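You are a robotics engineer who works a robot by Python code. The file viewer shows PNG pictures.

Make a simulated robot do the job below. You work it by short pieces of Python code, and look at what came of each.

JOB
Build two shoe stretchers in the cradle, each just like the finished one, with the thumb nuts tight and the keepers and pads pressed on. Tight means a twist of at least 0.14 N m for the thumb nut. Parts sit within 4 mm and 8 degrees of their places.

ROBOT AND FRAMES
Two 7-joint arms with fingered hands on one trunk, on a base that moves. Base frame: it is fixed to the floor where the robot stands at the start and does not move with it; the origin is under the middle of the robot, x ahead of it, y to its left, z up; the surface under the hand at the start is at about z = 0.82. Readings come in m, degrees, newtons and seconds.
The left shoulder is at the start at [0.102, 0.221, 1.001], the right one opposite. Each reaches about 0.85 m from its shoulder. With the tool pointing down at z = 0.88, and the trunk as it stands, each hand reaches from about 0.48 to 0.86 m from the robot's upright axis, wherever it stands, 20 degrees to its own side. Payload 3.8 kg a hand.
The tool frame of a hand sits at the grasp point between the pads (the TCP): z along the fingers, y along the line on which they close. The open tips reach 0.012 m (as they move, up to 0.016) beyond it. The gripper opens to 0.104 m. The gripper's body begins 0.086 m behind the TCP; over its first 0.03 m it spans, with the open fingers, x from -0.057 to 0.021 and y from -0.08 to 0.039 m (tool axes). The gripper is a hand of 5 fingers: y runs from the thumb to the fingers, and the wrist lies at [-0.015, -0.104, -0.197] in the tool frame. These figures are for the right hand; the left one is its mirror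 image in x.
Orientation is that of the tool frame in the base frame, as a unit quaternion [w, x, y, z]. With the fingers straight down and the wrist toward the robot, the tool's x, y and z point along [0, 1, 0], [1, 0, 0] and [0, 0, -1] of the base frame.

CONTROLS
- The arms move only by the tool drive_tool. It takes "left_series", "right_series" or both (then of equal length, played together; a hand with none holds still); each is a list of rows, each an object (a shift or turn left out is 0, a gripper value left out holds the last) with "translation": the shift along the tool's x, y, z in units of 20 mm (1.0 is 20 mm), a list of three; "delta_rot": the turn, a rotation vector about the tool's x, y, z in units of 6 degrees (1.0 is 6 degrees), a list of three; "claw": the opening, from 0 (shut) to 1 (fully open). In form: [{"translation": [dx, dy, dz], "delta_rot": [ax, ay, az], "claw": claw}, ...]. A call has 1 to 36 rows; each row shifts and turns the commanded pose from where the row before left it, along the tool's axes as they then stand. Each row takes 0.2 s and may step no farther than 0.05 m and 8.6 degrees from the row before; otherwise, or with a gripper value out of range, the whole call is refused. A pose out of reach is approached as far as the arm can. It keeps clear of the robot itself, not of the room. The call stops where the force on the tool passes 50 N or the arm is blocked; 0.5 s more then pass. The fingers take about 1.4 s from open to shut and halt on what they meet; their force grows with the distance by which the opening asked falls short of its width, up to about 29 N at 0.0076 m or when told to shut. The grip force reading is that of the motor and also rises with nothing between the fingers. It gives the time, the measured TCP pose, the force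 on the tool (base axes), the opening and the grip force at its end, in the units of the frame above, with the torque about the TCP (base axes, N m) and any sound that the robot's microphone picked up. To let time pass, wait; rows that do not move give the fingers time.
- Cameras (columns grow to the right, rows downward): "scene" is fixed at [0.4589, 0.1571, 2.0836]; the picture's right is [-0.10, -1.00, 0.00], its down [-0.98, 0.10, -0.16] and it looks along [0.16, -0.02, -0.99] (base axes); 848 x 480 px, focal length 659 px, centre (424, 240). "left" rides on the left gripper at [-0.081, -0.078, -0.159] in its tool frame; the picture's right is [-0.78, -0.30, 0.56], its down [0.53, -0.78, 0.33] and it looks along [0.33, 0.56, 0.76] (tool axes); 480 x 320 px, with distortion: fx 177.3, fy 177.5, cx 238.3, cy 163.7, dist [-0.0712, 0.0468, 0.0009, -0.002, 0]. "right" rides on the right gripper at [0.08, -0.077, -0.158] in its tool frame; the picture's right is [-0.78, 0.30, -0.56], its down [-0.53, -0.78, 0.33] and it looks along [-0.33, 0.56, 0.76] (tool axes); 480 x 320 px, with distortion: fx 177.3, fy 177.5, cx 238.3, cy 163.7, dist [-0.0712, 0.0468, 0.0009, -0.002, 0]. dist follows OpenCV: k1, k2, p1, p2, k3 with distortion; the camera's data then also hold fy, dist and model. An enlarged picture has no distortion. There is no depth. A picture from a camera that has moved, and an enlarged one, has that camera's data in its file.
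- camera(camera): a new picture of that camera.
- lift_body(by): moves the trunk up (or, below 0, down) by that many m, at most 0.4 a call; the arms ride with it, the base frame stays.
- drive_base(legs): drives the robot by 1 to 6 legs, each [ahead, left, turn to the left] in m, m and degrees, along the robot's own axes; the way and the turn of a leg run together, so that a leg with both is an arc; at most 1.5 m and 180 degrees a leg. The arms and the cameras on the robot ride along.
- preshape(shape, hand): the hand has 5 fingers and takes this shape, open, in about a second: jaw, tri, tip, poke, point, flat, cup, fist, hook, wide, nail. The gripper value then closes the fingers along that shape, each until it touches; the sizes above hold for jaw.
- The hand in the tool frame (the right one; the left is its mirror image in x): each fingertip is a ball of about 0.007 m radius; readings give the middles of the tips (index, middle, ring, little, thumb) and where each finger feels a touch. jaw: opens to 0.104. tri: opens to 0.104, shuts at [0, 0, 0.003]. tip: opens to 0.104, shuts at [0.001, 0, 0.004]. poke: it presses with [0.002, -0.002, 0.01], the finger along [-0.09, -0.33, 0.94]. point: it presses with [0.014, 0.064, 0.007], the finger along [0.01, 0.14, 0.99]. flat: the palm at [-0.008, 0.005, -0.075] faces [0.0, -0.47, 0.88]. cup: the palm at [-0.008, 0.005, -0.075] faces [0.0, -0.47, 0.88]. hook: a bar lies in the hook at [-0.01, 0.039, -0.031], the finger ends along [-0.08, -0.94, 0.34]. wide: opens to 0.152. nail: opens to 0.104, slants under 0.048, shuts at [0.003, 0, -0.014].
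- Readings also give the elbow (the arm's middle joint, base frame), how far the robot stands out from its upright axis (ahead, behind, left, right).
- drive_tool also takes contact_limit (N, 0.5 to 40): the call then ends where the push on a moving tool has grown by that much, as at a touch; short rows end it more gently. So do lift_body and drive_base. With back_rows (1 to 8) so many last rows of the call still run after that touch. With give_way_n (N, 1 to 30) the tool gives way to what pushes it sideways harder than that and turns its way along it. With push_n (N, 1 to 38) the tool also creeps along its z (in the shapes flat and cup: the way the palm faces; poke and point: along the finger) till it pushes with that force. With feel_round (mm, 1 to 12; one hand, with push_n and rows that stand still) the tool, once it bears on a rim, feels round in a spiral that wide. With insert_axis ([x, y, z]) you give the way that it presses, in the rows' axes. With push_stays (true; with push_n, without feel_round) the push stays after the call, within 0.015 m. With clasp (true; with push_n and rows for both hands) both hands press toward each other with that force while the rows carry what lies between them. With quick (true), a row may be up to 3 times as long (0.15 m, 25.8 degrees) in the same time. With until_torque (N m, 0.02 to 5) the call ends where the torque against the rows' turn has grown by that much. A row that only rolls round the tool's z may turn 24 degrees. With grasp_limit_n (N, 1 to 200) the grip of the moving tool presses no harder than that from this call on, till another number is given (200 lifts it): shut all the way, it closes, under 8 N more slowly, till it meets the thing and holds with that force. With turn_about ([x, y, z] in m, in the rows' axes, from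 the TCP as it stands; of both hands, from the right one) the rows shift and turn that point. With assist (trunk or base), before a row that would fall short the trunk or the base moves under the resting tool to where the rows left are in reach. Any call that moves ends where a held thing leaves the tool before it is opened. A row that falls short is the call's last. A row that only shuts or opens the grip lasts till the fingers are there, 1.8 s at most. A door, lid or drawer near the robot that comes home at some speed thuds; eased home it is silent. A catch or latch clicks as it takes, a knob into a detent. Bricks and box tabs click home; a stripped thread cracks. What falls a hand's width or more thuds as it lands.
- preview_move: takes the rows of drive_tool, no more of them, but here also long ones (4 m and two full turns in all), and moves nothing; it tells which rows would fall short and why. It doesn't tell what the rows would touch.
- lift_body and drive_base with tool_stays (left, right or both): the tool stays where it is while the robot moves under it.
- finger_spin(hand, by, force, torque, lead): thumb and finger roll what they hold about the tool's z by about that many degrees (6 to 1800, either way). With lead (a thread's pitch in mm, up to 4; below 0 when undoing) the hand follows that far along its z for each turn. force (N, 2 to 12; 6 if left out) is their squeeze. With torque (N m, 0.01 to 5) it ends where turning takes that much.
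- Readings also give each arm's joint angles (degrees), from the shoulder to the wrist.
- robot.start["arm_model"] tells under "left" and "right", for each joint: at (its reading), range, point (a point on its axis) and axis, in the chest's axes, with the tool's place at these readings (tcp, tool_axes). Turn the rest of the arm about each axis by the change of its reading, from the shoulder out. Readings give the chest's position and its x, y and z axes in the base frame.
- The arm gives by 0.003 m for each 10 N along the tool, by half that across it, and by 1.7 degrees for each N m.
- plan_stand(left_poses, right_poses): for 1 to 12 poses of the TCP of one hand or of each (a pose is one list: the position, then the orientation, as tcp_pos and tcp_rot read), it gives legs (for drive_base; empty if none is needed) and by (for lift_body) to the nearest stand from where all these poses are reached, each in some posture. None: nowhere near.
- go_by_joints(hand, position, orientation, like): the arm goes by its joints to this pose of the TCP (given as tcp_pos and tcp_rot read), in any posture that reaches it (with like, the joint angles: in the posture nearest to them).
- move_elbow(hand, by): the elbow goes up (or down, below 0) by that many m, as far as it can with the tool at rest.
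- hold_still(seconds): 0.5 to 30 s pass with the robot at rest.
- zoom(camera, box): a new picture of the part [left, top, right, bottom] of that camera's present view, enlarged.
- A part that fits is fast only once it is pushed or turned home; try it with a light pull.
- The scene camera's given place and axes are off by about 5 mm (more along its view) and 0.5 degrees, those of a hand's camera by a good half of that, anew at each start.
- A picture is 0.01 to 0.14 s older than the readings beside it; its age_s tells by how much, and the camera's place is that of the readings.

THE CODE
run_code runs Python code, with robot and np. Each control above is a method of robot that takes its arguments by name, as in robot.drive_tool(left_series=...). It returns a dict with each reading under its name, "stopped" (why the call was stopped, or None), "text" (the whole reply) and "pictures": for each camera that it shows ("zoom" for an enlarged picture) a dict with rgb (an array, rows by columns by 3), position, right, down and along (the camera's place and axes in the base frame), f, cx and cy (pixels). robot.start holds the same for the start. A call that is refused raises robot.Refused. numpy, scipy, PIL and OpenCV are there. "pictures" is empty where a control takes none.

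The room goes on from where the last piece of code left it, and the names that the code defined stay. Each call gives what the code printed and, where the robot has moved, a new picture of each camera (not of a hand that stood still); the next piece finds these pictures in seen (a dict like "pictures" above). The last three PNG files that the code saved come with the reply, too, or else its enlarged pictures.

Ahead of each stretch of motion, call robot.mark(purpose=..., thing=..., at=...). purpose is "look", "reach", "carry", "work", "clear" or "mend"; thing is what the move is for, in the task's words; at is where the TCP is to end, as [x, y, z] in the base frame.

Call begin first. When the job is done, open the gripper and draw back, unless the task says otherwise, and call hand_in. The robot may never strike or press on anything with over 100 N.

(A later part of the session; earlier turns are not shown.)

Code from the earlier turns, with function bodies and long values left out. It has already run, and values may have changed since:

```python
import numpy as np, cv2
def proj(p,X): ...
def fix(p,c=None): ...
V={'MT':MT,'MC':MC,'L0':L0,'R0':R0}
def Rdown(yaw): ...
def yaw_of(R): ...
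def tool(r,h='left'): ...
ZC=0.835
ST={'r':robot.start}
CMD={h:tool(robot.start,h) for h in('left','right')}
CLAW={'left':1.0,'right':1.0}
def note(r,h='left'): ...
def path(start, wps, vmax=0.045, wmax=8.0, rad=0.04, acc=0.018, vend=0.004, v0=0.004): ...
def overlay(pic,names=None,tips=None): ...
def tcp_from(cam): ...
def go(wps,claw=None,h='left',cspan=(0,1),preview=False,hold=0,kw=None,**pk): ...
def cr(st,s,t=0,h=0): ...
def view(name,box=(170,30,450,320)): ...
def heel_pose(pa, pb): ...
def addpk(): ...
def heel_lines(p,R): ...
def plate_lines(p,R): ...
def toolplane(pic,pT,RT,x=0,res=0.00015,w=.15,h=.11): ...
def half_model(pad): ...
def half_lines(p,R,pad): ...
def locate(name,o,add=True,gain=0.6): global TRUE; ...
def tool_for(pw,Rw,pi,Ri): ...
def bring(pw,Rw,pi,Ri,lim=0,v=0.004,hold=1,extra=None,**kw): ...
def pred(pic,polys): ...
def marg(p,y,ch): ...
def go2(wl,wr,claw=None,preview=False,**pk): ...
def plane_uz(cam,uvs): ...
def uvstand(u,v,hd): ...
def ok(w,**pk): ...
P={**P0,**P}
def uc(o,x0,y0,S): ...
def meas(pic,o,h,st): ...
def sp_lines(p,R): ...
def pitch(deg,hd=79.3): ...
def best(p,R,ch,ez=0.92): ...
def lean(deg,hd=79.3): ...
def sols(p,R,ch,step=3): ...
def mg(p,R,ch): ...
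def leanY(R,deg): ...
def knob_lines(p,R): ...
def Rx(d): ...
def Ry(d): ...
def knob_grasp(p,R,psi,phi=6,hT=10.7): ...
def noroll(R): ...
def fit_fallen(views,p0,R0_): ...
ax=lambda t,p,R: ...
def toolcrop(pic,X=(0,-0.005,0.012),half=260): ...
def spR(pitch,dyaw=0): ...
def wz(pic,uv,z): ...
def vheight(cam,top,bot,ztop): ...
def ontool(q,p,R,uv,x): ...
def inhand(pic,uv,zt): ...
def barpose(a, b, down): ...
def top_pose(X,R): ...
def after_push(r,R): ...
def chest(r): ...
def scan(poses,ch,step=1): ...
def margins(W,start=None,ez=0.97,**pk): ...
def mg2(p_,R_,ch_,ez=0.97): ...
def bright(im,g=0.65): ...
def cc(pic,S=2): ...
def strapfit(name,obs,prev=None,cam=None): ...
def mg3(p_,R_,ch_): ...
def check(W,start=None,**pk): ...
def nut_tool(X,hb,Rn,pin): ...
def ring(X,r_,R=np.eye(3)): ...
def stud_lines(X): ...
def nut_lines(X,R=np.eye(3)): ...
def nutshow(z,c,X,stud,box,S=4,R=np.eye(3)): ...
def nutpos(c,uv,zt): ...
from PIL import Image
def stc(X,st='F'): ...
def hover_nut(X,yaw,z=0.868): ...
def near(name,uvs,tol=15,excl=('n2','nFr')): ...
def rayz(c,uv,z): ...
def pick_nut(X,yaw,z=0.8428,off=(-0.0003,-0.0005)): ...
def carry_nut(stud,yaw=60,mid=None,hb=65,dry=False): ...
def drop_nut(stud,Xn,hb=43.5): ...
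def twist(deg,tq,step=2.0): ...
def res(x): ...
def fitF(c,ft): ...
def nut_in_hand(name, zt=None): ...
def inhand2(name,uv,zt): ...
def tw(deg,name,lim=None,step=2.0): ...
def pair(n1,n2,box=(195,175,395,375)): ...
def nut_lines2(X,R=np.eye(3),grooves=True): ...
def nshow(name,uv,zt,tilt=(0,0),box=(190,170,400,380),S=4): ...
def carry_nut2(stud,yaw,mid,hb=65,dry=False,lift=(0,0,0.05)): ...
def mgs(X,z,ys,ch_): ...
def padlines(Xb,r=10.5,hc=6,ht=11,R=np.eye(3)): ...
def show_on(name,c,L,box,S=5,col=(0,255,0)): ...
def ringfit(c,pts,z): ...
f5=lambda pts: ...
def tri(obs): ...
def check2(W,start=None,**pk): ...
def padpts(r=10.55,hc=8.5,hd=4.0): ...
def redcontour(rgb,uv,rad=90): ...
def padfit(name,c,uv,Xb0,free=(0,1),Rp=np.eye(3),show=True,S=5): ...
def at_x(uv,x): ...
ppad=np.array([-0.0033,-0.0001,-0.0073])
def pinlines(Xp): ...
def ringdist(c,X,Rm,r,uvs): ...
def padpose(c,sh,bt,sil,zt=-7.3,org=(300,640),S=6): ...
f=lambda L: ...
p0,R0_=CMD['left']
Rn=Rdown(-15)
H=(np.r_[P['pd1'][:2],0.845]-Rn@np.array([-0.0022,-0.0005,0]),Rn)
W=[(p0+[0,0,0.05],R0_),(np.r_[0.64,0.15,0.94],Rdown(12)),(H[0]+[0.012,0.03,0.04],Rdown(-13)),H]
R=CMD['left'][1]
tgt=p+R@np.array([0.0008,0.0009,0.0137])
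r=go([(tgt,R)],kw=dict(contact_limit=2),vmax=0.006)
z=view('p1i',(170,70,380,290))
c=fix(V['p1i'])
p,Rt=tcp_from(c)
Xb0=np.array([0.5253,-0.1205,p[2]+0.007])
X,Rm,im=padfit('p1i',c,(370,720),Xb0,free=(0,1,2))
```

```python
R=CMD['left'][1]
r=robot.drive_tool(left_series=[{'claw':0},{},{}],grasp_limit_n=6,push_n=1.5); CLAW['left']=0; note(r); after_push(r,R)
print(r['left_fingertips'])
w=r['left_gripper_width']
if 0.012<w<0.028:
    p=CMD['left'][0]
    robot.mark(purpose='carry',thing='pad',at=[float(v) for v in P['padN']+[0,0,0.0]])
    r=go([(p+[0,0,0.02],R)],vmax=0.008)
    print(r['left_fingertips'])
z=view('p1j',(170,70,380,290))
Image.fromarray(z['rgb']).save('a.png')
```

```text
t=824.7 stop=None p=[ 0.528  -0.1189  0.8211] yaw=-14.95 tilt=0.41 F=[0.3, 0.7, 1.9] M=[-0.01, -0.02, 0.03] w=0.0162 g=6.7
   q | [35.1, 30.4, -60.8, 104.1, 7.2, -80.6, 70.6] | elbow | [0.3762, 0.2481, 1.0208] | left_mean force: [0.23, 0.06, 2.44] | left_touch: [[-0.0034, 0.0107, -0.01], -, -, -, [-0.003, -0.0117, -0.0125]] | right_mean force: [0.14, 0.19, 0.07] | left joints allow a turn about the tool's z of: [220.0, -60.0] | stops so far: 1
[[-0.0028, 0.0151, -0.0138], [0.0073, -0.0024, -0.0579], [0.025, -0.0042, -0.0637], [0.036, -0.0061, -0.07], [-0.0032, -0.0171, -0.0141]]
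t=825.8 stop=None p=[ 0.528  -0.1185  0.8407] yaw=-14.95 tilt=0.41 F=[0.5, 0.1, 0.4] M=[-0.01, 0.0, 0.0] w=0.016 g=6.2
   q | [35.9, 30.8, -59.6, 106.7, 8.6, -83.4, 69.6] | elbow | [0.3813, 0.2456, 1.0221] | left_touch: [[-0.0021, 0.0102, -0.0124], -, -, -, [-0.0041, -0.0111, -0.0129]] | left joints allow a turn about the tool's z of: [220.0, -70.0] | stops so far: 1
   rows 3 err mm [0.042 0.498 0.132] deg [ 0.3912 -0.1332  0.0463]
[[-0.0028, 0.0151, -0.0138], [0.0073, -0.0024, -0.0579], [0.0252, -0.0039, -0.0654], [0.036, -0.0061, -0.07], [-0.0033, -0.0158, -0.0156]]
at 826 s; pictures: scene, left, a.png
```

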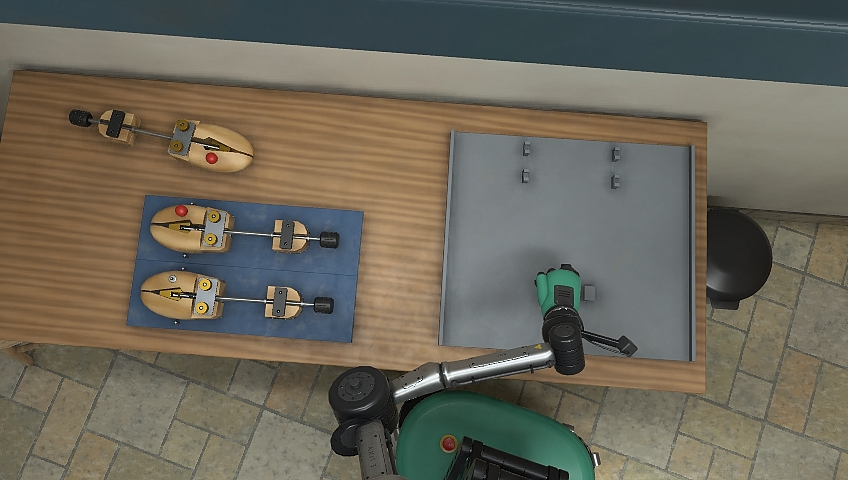

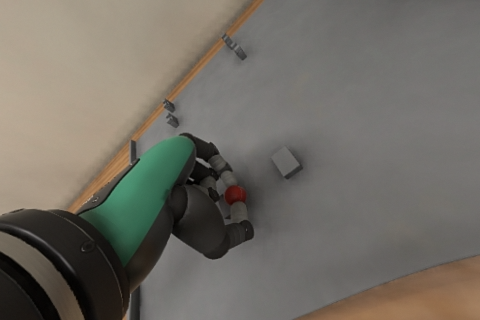

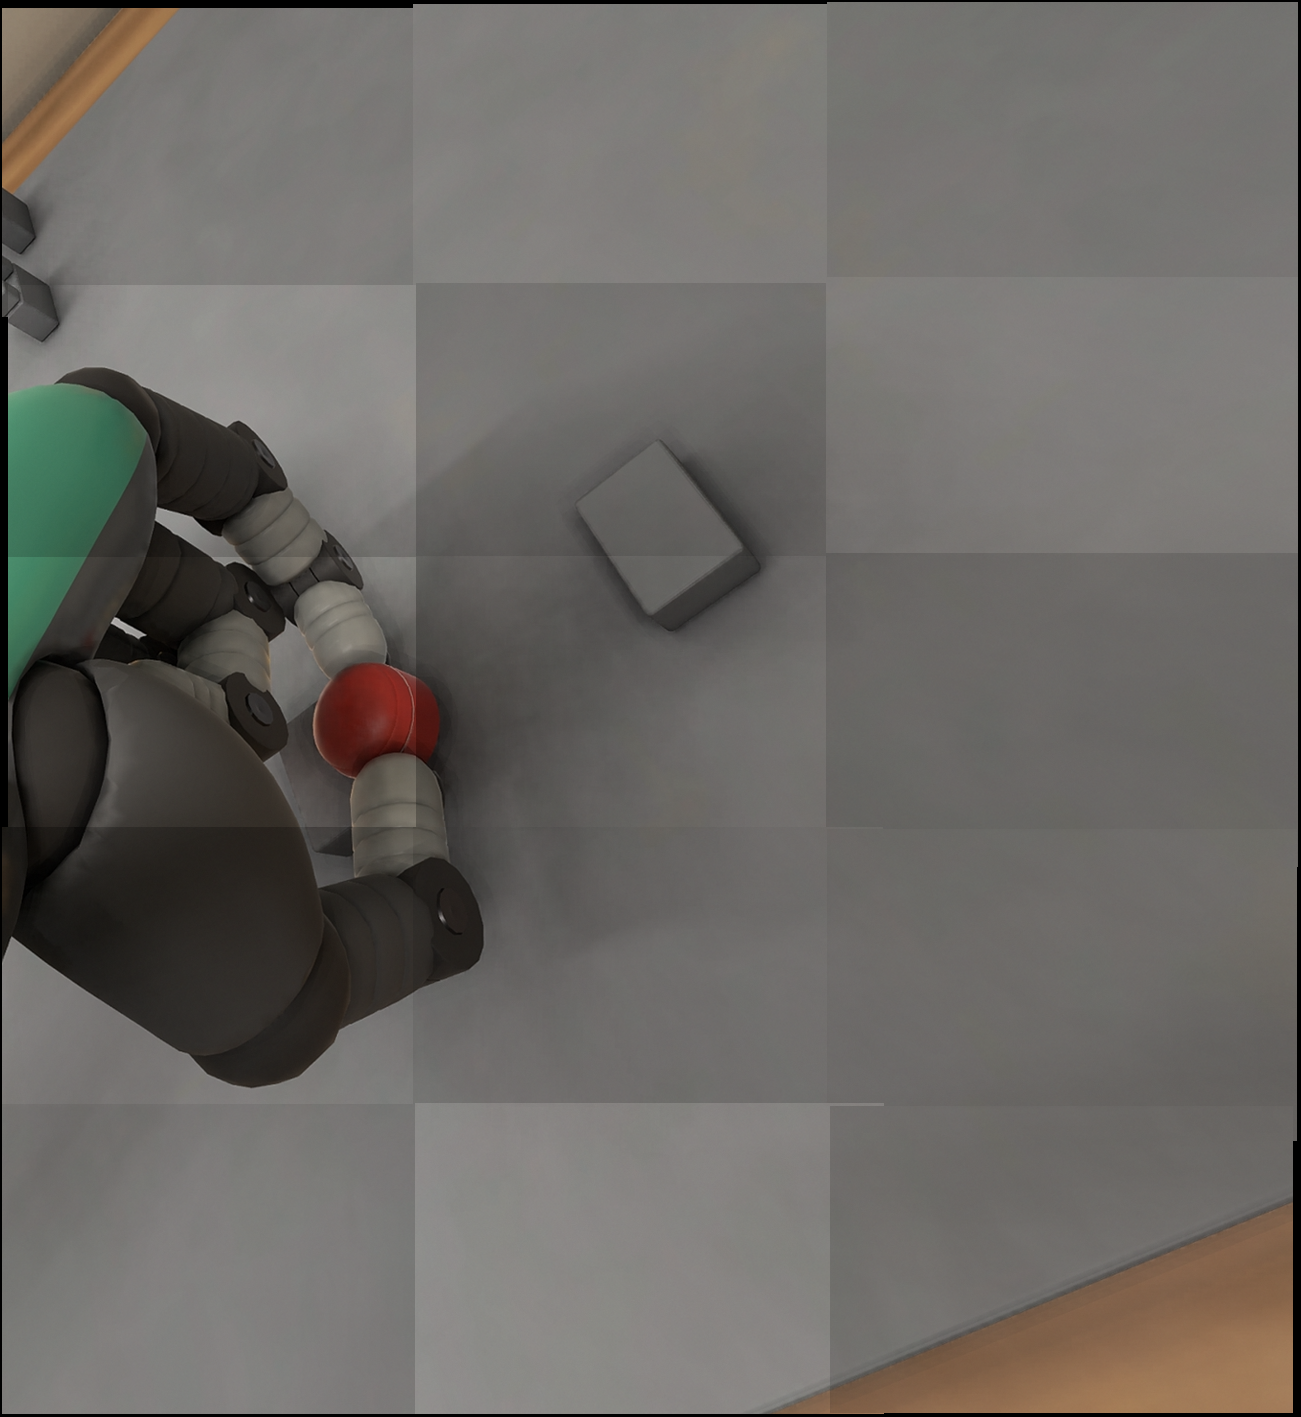

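```python
c=fix(V['p1j']); p,Rt=tcp_from(c)
Xb0=p+Rt@np.array([-0.003,-0.0003,-0.0075])
for fr in ((0,1),(0,1,3,4)):
    X,Rm,im=padfit('p1j',c,(370,710),Xb0,free=fr)
    print((Rt.T@(X-p))*1000)
    if fr==(0,1): im.save('a.png'); ppad1=Rt.T@(X-p)
    else: im.save('b.png')
print('ppad prev',ppad*1000)
ch=chest(ST['r'])
print(stc(P['padN'],'N'))
print([k for k in P])
print([k for k in V][-20:])
```

```text
padfit [0.39 0.66] median res 1.73 inliers 0.39
[-2.2644 -0.094  -7.4934]
Traceback (most recent call last):
  File "code344", line 6, in <module>
    if fr==(0,1): im.save('a.png'); ppad1=Rt.T@(X-p)
                  ^^^^^^^
AttributeError: 'numpy.ndarray' object has no attribute 'save'. Did you mean: 'ravel'?
at 826 s; pictures: none, as the robot has not moved
```

```python
for fr in ((0,1),(0,1,3,4)):
    X,Rm,im=padfit('p1j',c,(370,710),Xb0,free=fr)
    print((Rt.T@(X-p))*1000)
    if fr==(0,1): Image.fromarray(im).save('a.png'); ppad1=Rt.T@(X-p)
    else: Image.fromarray(im).save('b.png')
print('ppad prev',ppad*1000)
ch=chest(ST['r'])
print(stc(P['padN'],'N'))
print([k for k in P])
print([k for k in V][-20:])
```

```text
padfit [0.39 0.66] median res 1.73 inliers 0.39
[-2.2644 -0.094  -7.4934]
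padfit [ 0.79  1.05  7.32 -2.45] median res 0.60 inliers 0.61
[-1.7801  0.1956 -7.4889]
ppad prev [-3.3 -0.1 -7.3]
[ 66.6 -26.3  45. ]
['n1', 'n2', 'n3', 'n4', 'cFR', 'cNR', 'cNL', 'pkN1', 'pkN2', 'pkN3', 'pkN4', 'Fp0', 'Fp1', 'Fp2', 'Fp3', 'Fw0', 'Fw1', 'Fw2', 'Fw3', 'Fh0', 'Fh7', 'Nh0', 'Nh7', 'Nh1', 'Nw1', 'Nw2', 'post0', 'post1', 'post2', 'post3', 'mn1', 'mn2', 'Fh1', 'Fh2', 'Fh3', 'Fh4', 'Fh5', 'Fh6', 'Np0', 'Np1', 'Np2', 'Np3', 'Nw0', 'Nw3', 'Nh2', 'Nh3', 'Nh4', 'Nh5', 'Nh6', 'sFl', 'sFr', 'spfa1', 'spfa2', 'spfb1', 'spfb2', 'spfa3', 'spfa4', 'spfb3', 'spfb4', 'padF', 'pinFr', 'pinFl', 'sNl', 'sNr', 'pinNr', 'pinNl', 'hF_gfr', 'hF_gfl', 'hF_grr', 'hF_grl', 'hF_fr', 'hF_fl', 'hN_gfr', 'hN_gfl', 'hN_grr', 'hN_grl', 'hN_fr', 'hN_fl', 'seamR', 'cNRb', 'pd1', 'pd2', 'padN', 'cFL', 'nFr', 'nFl']
['n1q', 'n1s2', 'n1t', 'n1u', 'n1v', 'n1w', 'p2h', 'p2g', 'p2g2', 'p2l', 'p2p', 'p2q', 'p2r', 'p2s', 'p2t', 'p2u', 'p2v', 'p1h', 'p1i', 'p1j']
at 826 s; pictures: a.png, b.png
```

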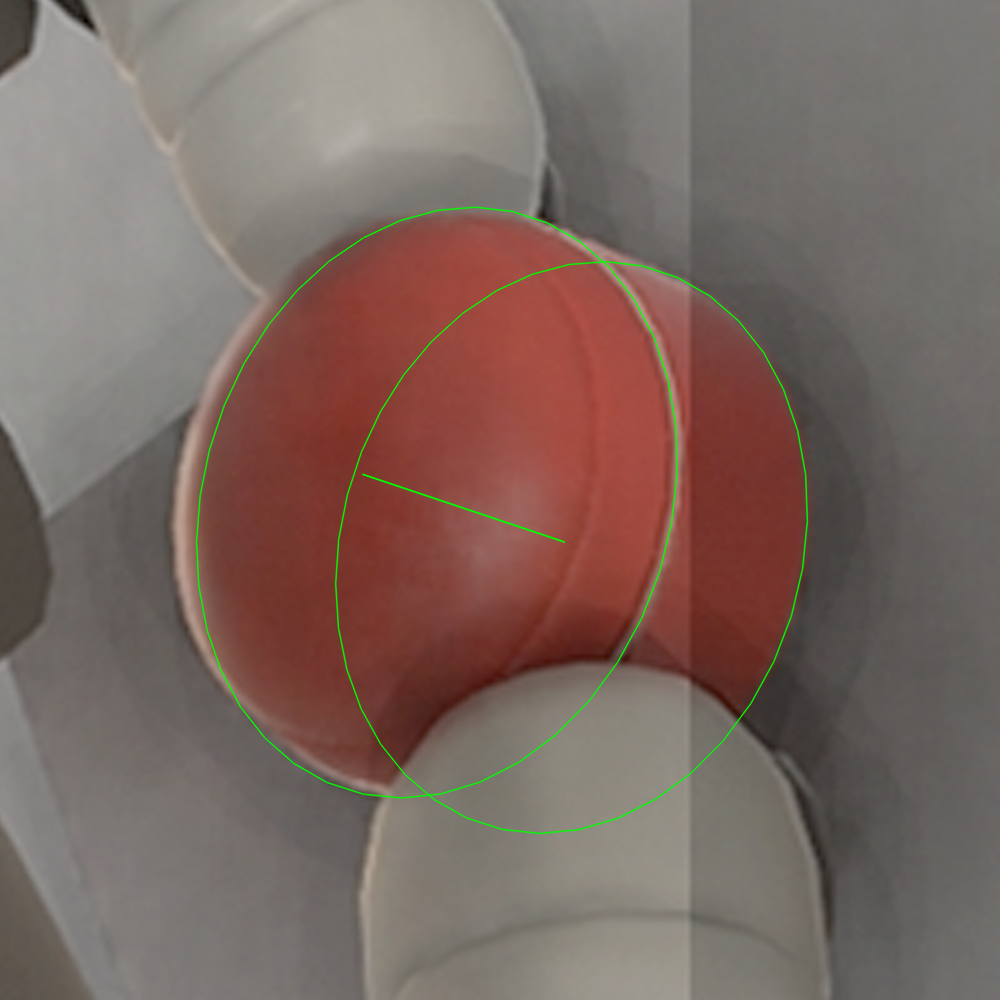

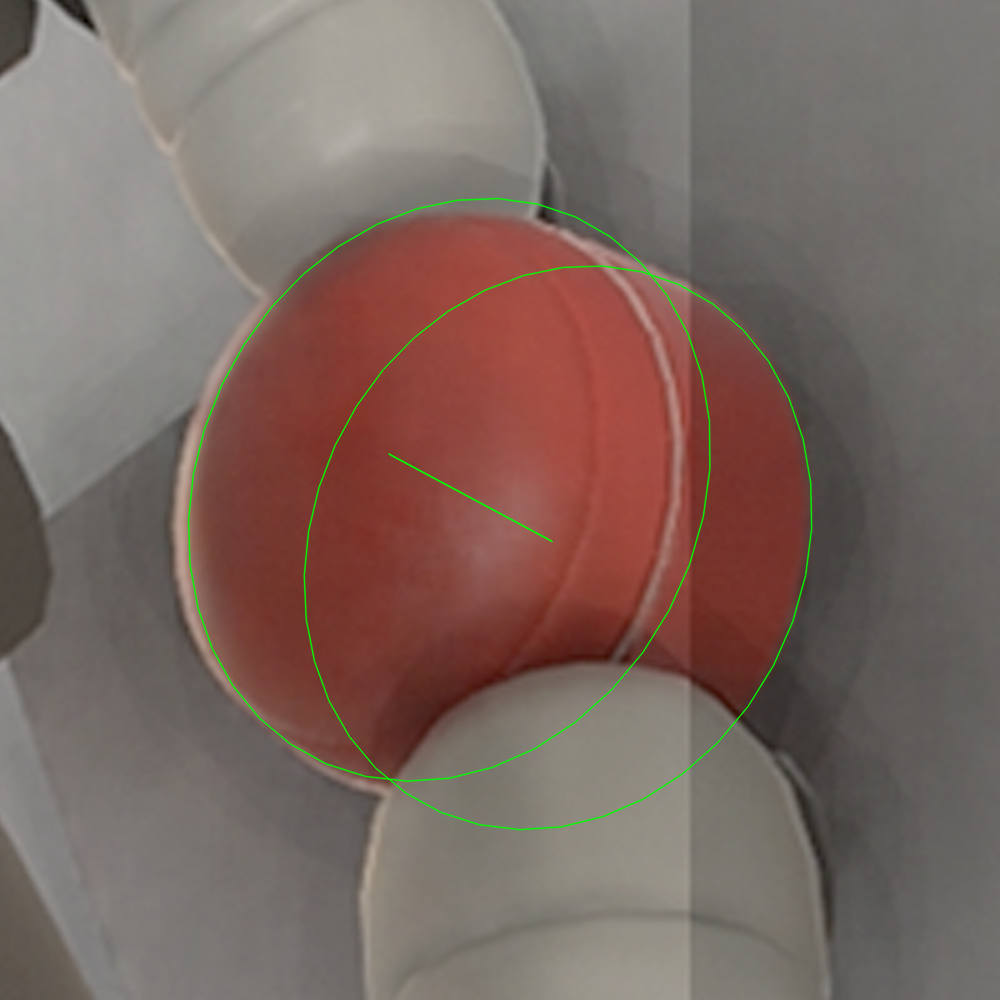

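```python
ppad=np.array([-0.0023,-0.0001,-0.0074])
print('nuts F',stc(P['nFr'],'F'),stc(P['nFl'],'F'), 'padF',stc(P['padF'],'F'))
Rp_=Rdown(55)
pin=cr('N',66,-27.9,45)
print(pin,P['padN'])
pT=cr('N',66,-27.9,53)-Rp_@ppad
p0=CMD['left'][0]
W=[(np.array([p0[0]+0.003,p0[1]+0.02,0.925]),Rdown(-12)),(np.array([0.58,0.25,0.94]),Rdown(25)),(np.array([pT[0],pT[1]-0.01,0.935]),Rp_),(pT,Rp_)]
print(pT)
check2(W,vmax=0.04,acc=0.014)
print(ok(W,vmax=0.04,acc=0.014))
for p_,R_ in path(CMD['left'],W,vmax=0.04,acc=0.014): print(np.round(p_,3),round(yaw_of(R_),1))
```

```text
nuts F [ -0.8 -20.2  57.8] [-0.5 21.7 58. ] padF [ 65.2 -27.4  44.9]
[0.6316 0.5854 0.8845] [0.6302 0.5863 0.8845]
[0.6298 0.5868 0.8851]
margins [35, 32, 28, 23, 19, 16, 13, 11, 10, 10, 10, 12, 14, 17, 21, 26, 31, 35, 36, 37, 40, 42, 44]
23 rows: every row is in reach
True
[ 0.528 -0.116  0.851] -14.6
[ 0.529 -0.111  0.875] -13.8
[ 0.531 -0.099  0.907] -12.5
[ 0.535 -0.073  0.925] -9.3
[ 0.54  -0.034  0.928] -5.1
[0.546 0.005 0.929] -1.0
[0.551 0.044 0.931] 3.2
[0.557 0.084 0.933] 7.4
[0.562 0.123 0.935] 11.5
[0.568 0.162 0.936] 15.7
[0.573 0.202 0.938] 19.9
[0.579 0.241 0.939] 24.0
[0.585 0.28  0.94 ] 27.8
[0.591 0.319 0.939] 31.4
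[0.597 0.359 0.938] 35.0
[0.603 0.398 0.938] 38.6
[0.609 0.437 0.937] 42.2
[0.615 0.477 0.937] 45.8
[0.621 0.516 0.936] 49.4
[0.626 0.555 0.935] 53.0
[0.63  0.579 0.919] 55.0
[0.63  0.585 0.896] 55.0
[0.63  0.587 0.885] 55.0
at 826 s; pictures: scene
```

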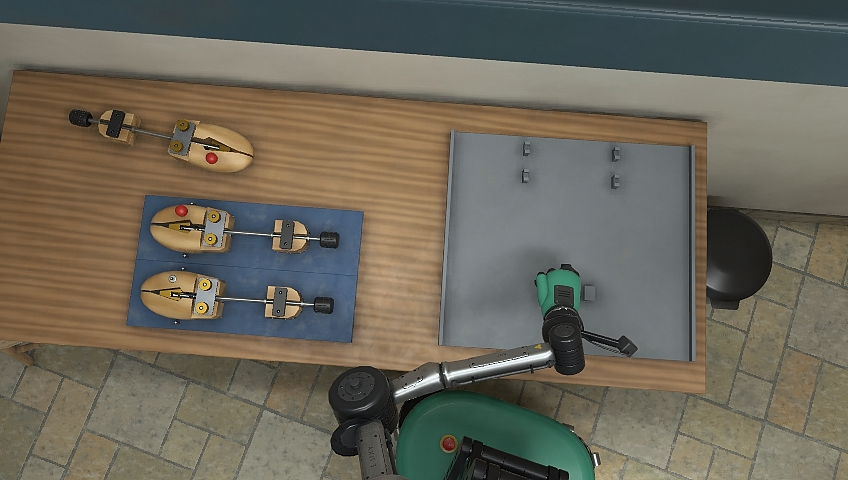

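```python
Rp_=Rdown(62)
pT=cr('N',66,-27.9,53)-Rp_@ppad
W=[(np.array([p0[0]+0.008,p0[1]+0.02,0.92]),Rdown(-12)),(np.array([0.625,0.18,0.935]),Rdown(20)),(np.array([pT[0],pT[1]-0.01,0.935]),Rp_),(pT,Rp_)]
m=check2(W,vmax=0.04,acc=0.014)
if m>=12 and ok(W,vmax=0.04,acc=0.014):
    robot.mark(purpose='carry',thing='pad',at=[float(v) for v in pT])
    r=go(W,vmax=0.04,acc=0.014)
    z=view('p1p')
    Image.fromarray(z['rgb']).save('a.png'); print(z['rgb'].shape)
```

```text
margins [35, 32, 28, 25, 22, 20, 19, 19, 19, 20, 21, 22, 23, 25, 28, 31, 35, 39, 39, 40, 42, 44, 45]
23 rows: every row is in reach
t=830.9 stop=None p=[0.6296 0.5867 0.8862] yaw=61.98 tilt=0.51 F=[0.4, 0.2, 1.0] M=[0.0, -0.03, 0.0] w=0.0155 g=5.8
   q | [11.4, 105.0, -56.3, 80.8, 65.7, -39.4, 97.8] | elbow | [0.3113, 0.4566, 1.2928] | left_touch: [[-0.0032, 0.0102, -0.0135], -, -, -, [-0.0015, -0.011, -0.0136]] | left joints allow a turn about the tool's z of: [30.0, -70.0] | stops so far: 1
   rows 23 err mm [-0.0566  0.1005  1.0698] deg [ 0.3894 -0.3334 -0.0169]
(1669, 1699, 3)
at 831 s; pictures: scene, left, a.png
```

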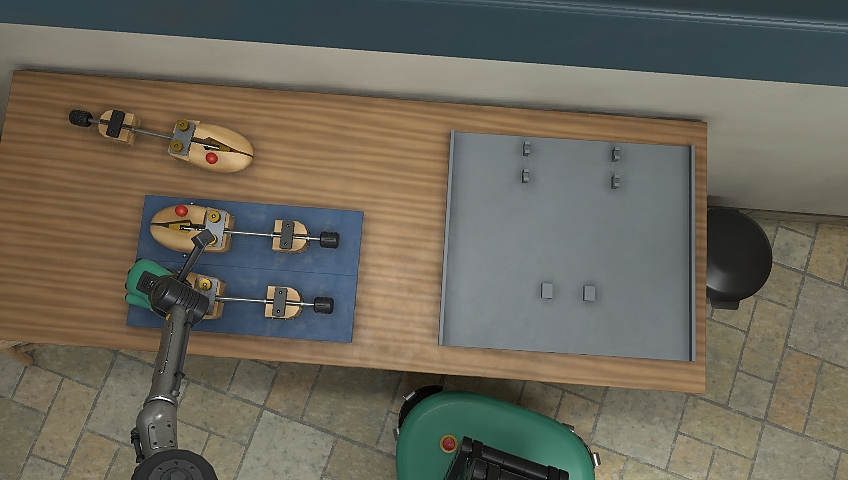

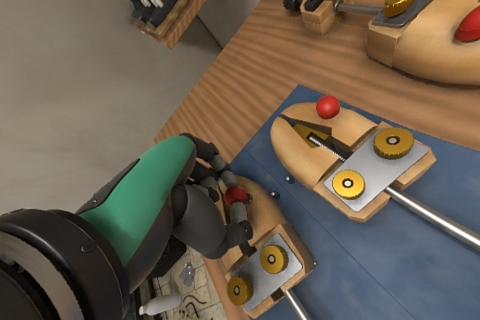

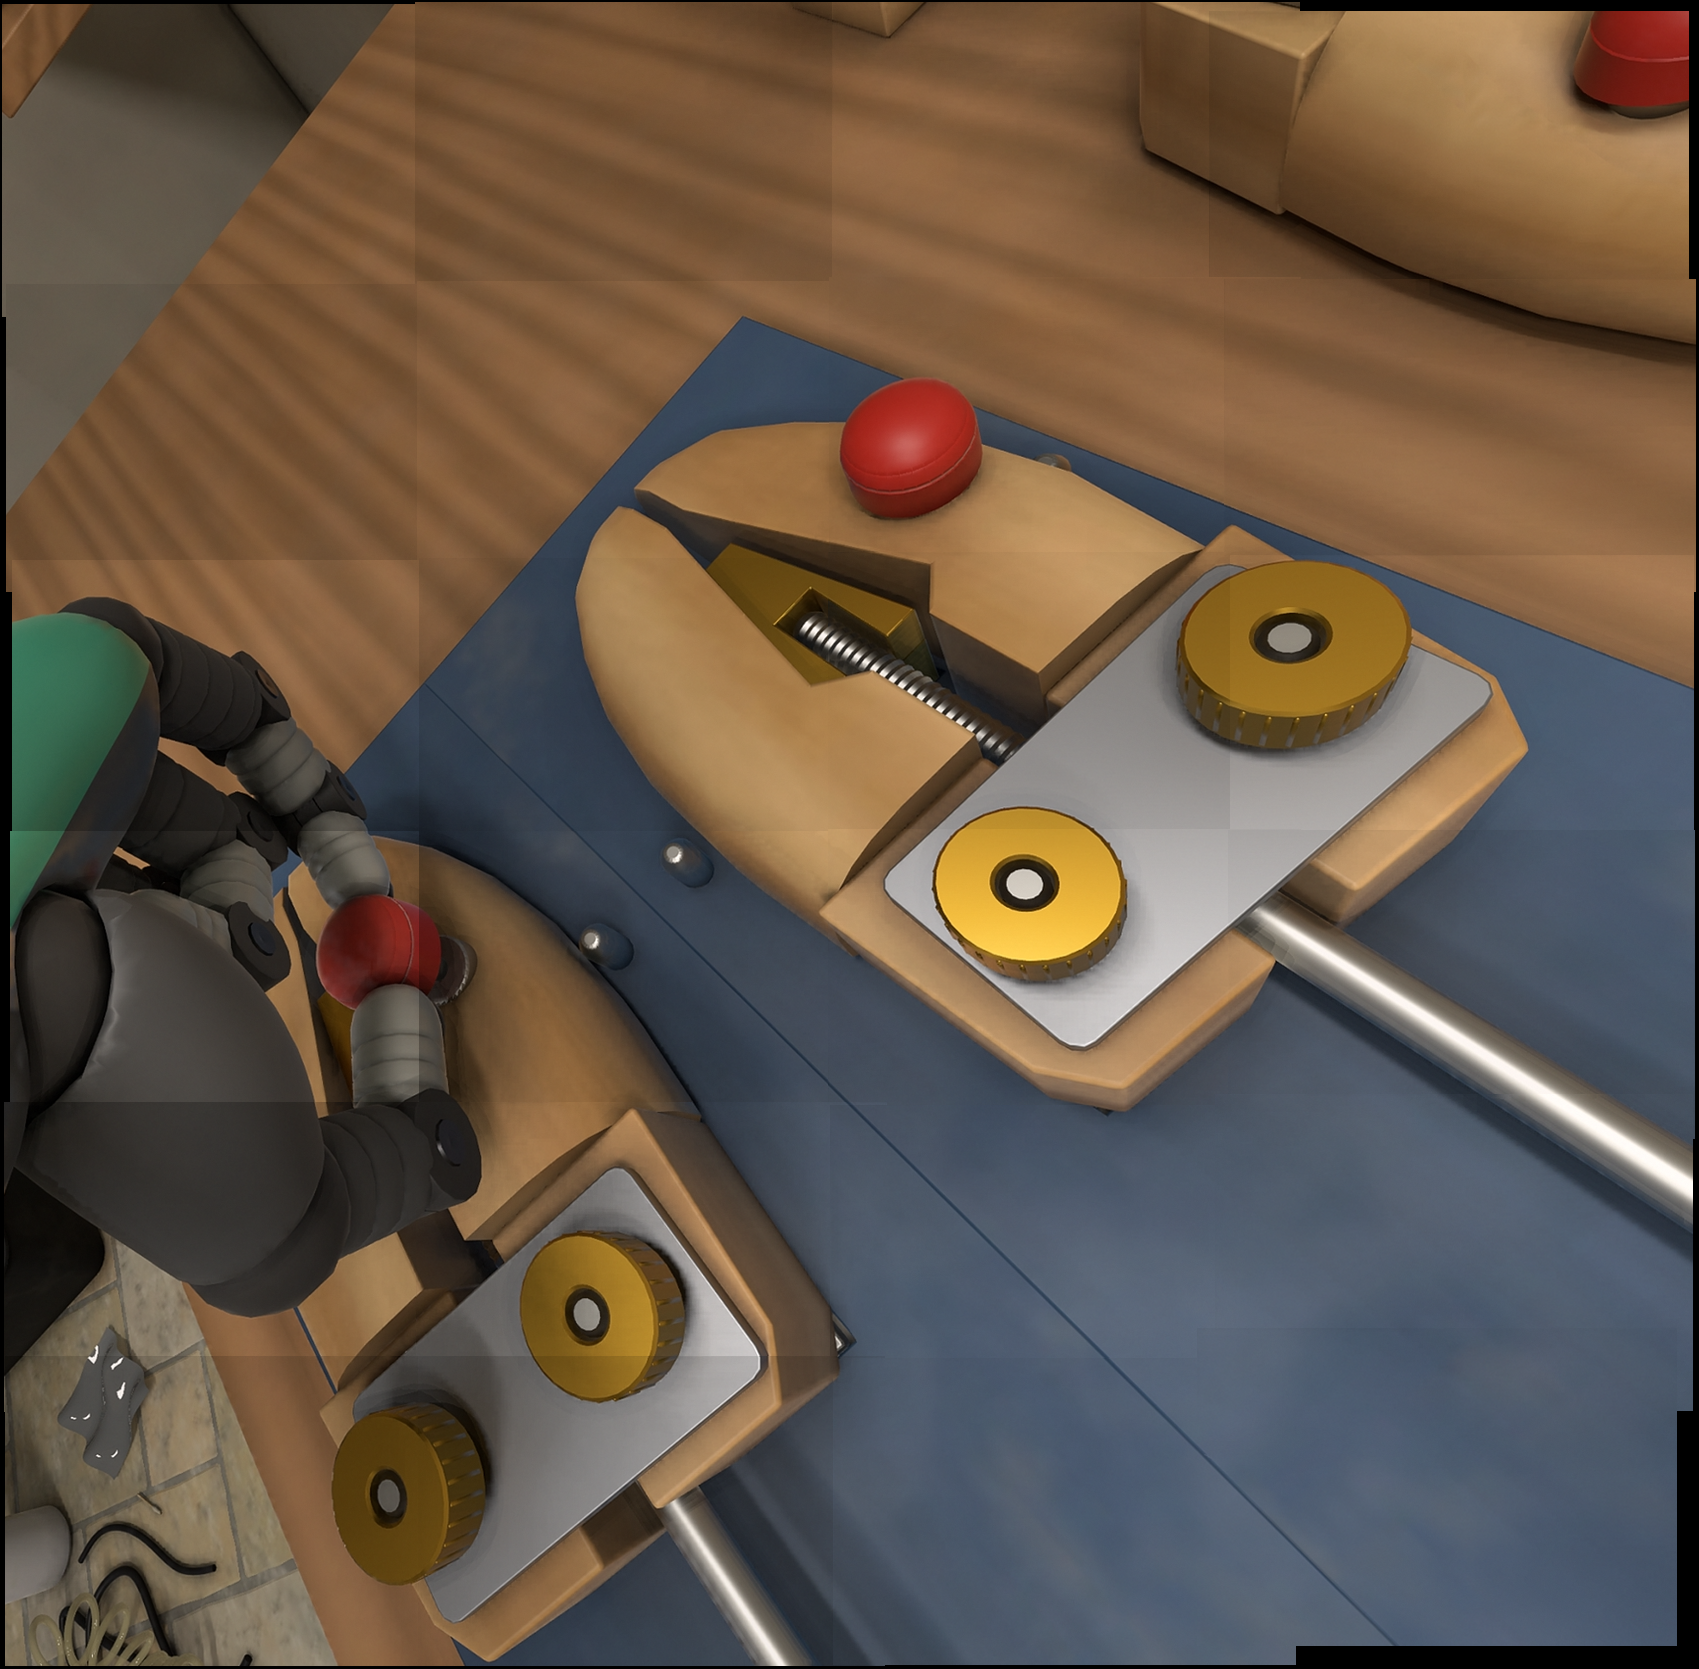

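```python
for n in ('cFL','post0','post1','post2','post3','nFr','nFl','sNr','sNl','sFr','sFl','padN','padF'):
    print(n,np.round(P[n],4),stc(P[n],'N'),proj(fix(V['p1p']),P[n]))
im=Image.fromarray(V['p1p']['rgb']).crop((300,860,520,1080)).resize((1100,1100),Image.LANCZOS)
a=np.array(im).astype(float); a=255*(a/255)**0.65; Image.fromarray(a.astype(np.uint8)).save('a.png')
```

```text
cFL [0.8048 0.6423 0.8395] [ 153.9 -187.6    0. ] [747.3777 312.214 ]
post0 [0.7752 0.5511 0.8524] [  58.8 -175.3   12.9] [1051.0668  460.4608]
post1 [0.6767 0.5699 0.8526] [ 59. -75.  13.] [680.9812 846.3801]
post2 [0.6526 0.5745 0.8525] [ 59.1 -50.5  12.9] [599.1849 932.1143]
post3 [0.5537 0.5933 0.8525] [59.3 50.1 12.9] [ 291.5329 1253.6102]
nFr [0.7346 0.498  0.8973] [  -0.9 -145.2   57.8] [1298.0753  629.5738]
nFl [0.6934 0.506  0.8975] [  -0.6 -103.3   58. ] [1036.3689  877.9254]
sNr [0.612  0.5219 0.8965] [ -0.1 -20.4  57. ] [ 594.3933 1302.2373]
sNl [0.5709 0.5301 0.8965] [ 0.4 21.6 57. ] [ 399.0803 1485.7085]
sFr [0.7349 0.4996 0.8965] [   0.7 -145.2   57. ] [1282.4338  625.7764]
sFl [0.694  0.5075 0.8965] [   0.9 -103.6   57. ] [1027.638   870.6152]
padN [0.6302 0.5863 0.8845] [ 66.6 -26.3  45. ] [420.9146 959.8832]
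padF [0.7538 0.5615 0.8844] [  65.1 -152.3   44.9] [904.9053 445.051 ]
at 831 s; pictures: a.png
```

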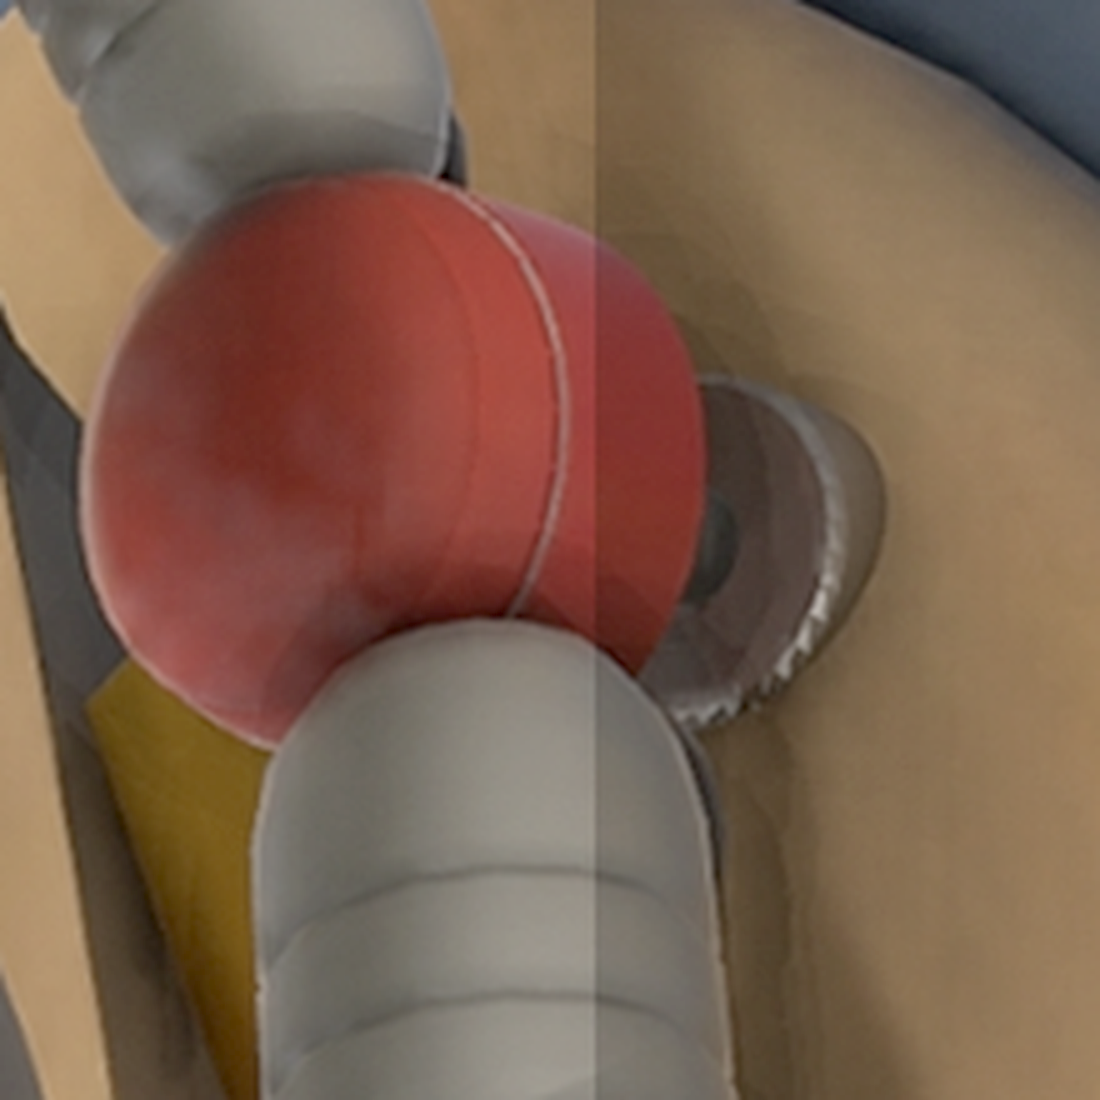

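```python
c=locate('p1p',{'cFL':(743,317),'post1':(674,854),'post2':(591,940),'nFr':(1289,637),'nFl':(1024,884),'sNr':(587,1314),'sNl':(389,1495)},add=False,gain=0)
p,Rt=TRUE
pts=[(300+u/5,860+v/5) for u,v in [(715,375),(770,388),(815,430),(840,490),(843,550),(830,615),(800,670),(755,707),(700,728)]]
xy,rr,e=ringfit(c,pts,ZC+0.0377); print(xy,rr,e, stc(np.r_[xy,ZC+0.0377],'N'))
pts2=[(300+u/5,860+v/5) for u,v in [(712,498),(730,512),(739,545),(727,582),(700,603)]]
xy2,rr2,e2=ringfit(c,pts2,ZC+0.0377); print(xy2,rr2,e2, stc(np.r_[xy2,ZC+0.0377],'N'))
Xb0=p+Rt@ppad
X,Rm,im=padfit('p1p',c,(370,950),Xb0); print('pad in tool',Rt.T@(X-p)*1000,stc(X,'N'))
Image.fromarray(im).save('b.png')
B=np.r_[xy,ZC+0.0377]
Image.fromarray(show_on('p1p',c,[ring(B,rr),ring(B,2.2),ring(B+[0,0,0.0073],2.2),ring(X,10.55)],(300,860,520,1080))).save('a.png')
print('pin - pad in tool axes',Rt.T@(B-X)*1000)
```

```text
pnp res [-1.2, 0.1, 0.4, -1.6, 1.6, -1.7, -0.6, 0.3, 2.8, 2.2, -2.3, -2.1, 0.1, 1.1] d [ 1.5479 -0.7211  0.376 ] [ 0.1401 -0.0189  0.0138]
  vision tcp [0.629  0.5861 0.886 ] yaw 61.94 minus cmd [-0.6528 -0.4656  0.854 ] [ 0.5069 -0.0915 -0.0613] minus reading [-0.5963 -0.5662 -0.2159]
[0.6314 0.5858] 7.021610820959717 [-0.02  0.06  0.01 -0.04 -0.09  0.02  0.11 -0.01 -0.04] [ 66.3 -27.6  37.7]
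[0.6314 0.5858] 2.167609202122084 [-0.01  0.02 -0.   -0.01  0.  ] [ 66.3 -27.6  37.7]
padfit [-0.27  0.03] median res 1.46 inliers 0.42
pad in tool [-2.0481 -0.2027 -7.4002] [ 65.3 -27.1  53.8]
pin - pad in tool axes [-0.2222  0.9263 16.1544]
at 831 s; pictures: b.png, a.png
```

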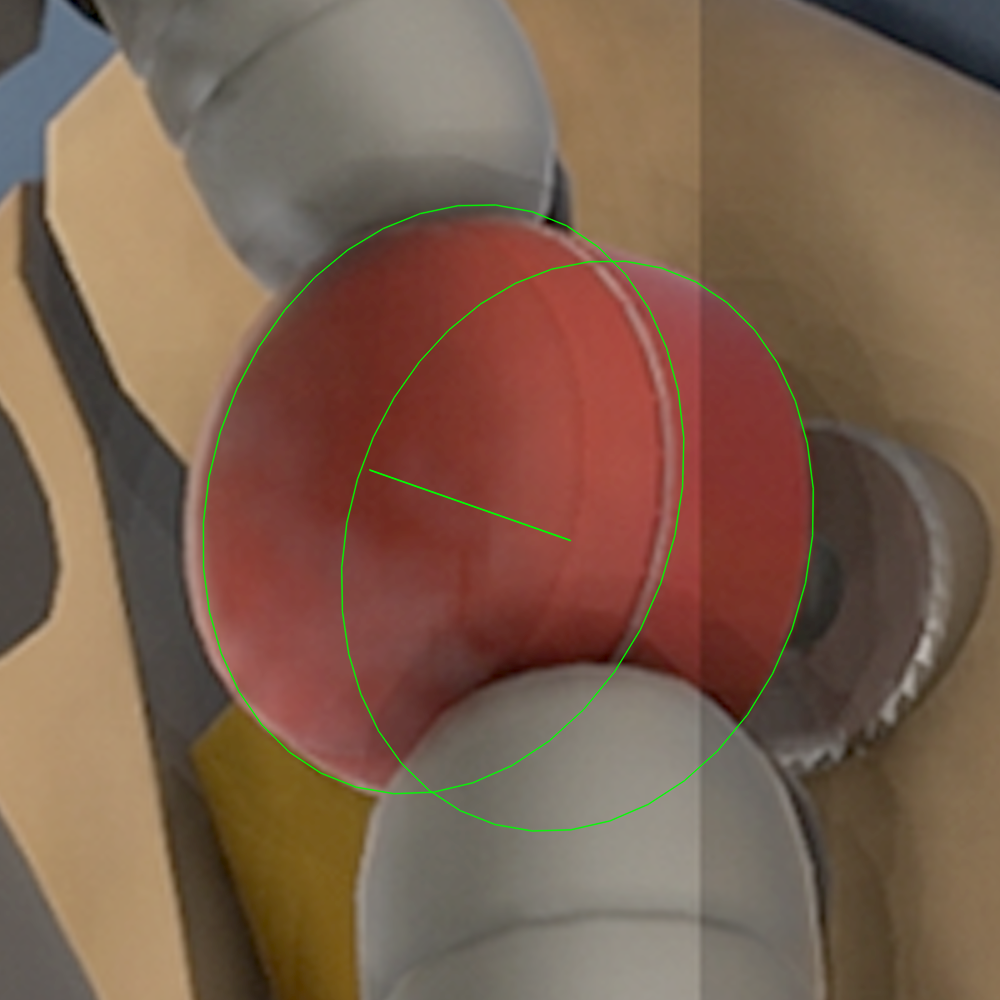

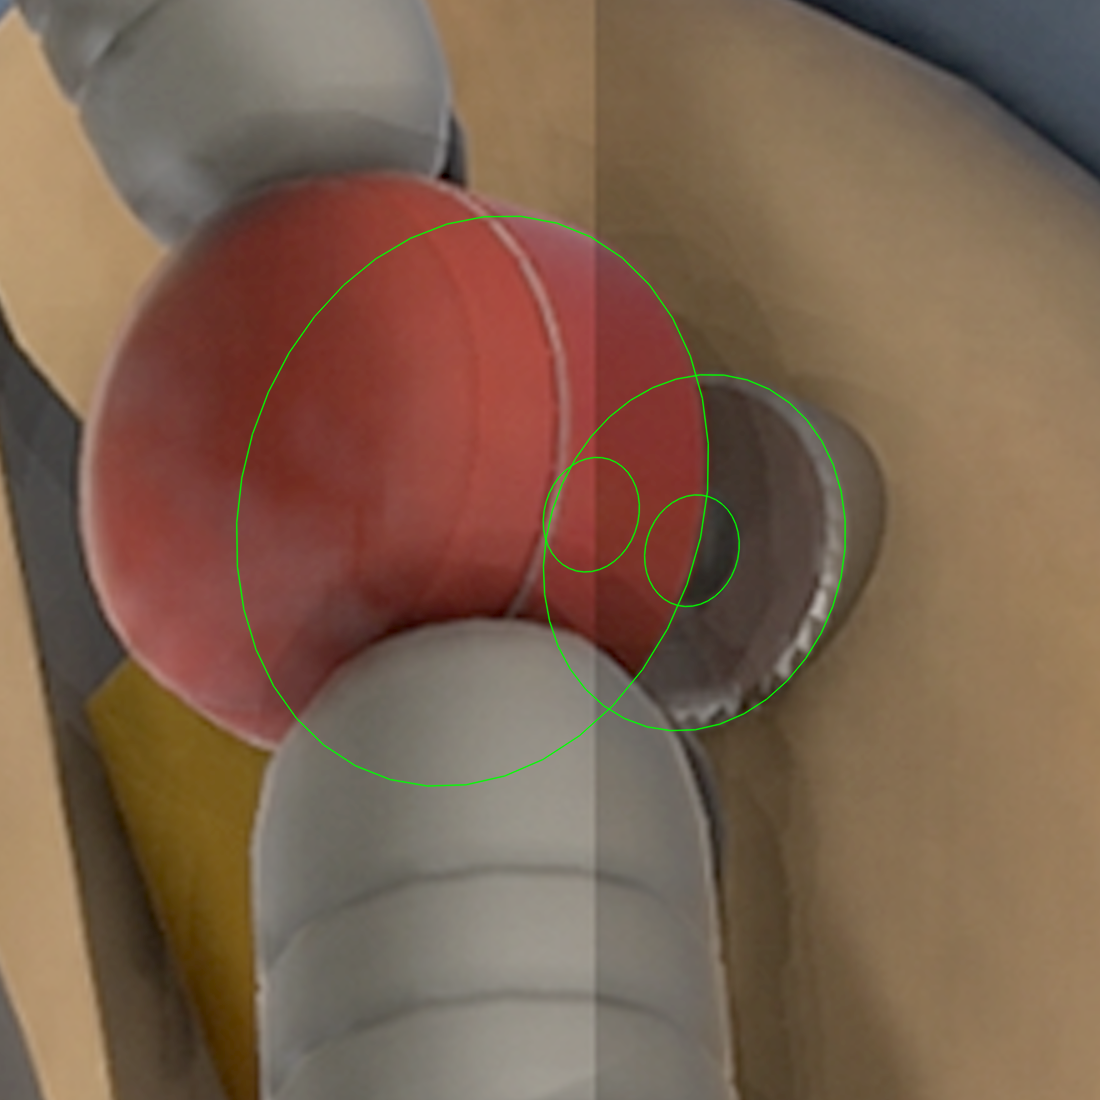

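```python
P['padN']=np.r_[xy,ZC+0.045]
d=B-X; d[2]=0
pc,R=CMD['left']
robot.mark(purpose='carry',thing='pad',at=[float(v) for v in pc+d+[0,0,-0.0128]])
r=go([(pc+d+[0,0,-0.004],R),(pc+d+[0,0,-0.0128],R)],kw=dict(contact_limit=2.5),vmax=0.004,rad=0.002)
z=view('p1q')
im=Image.fromarray(z['rgb']); im.save('a.png')
Image.fromarray(bright(np.array(im.crop((280,840,520,1080)).resize((1200,1200),Image.LANCZOS)))).save('b.png')
```

```text
t=832.2 stop=None p=[0.6303 0.5866 0.873 ] yaw=61.98 tilt=0.47 F=[-0.6, -0.8, 1.3] M=[-0.01, 0.01, -0.01] w=0.0155 g=6.4
   q | [11.1, 102.9, -56.0, 79.1, 64.3, -39.2, 98.2] | elbow | [0.3178, 0.4552, 1.2827] | left_touch: [[-0.0018, 0.0086, -0.0118], -, -, -, [-0.0034, -0.012, -0.0141]] | left joints allow a turn about the tool's z of: [30.0, -70.0] | stops so far: 1
   rows 4 err mm [-0.0143 -0.8552  0.6698] deg [ 0.4171 -0.2221 -0.0169]
at 832 s; pictures: scene, left, a.png, b.png
```

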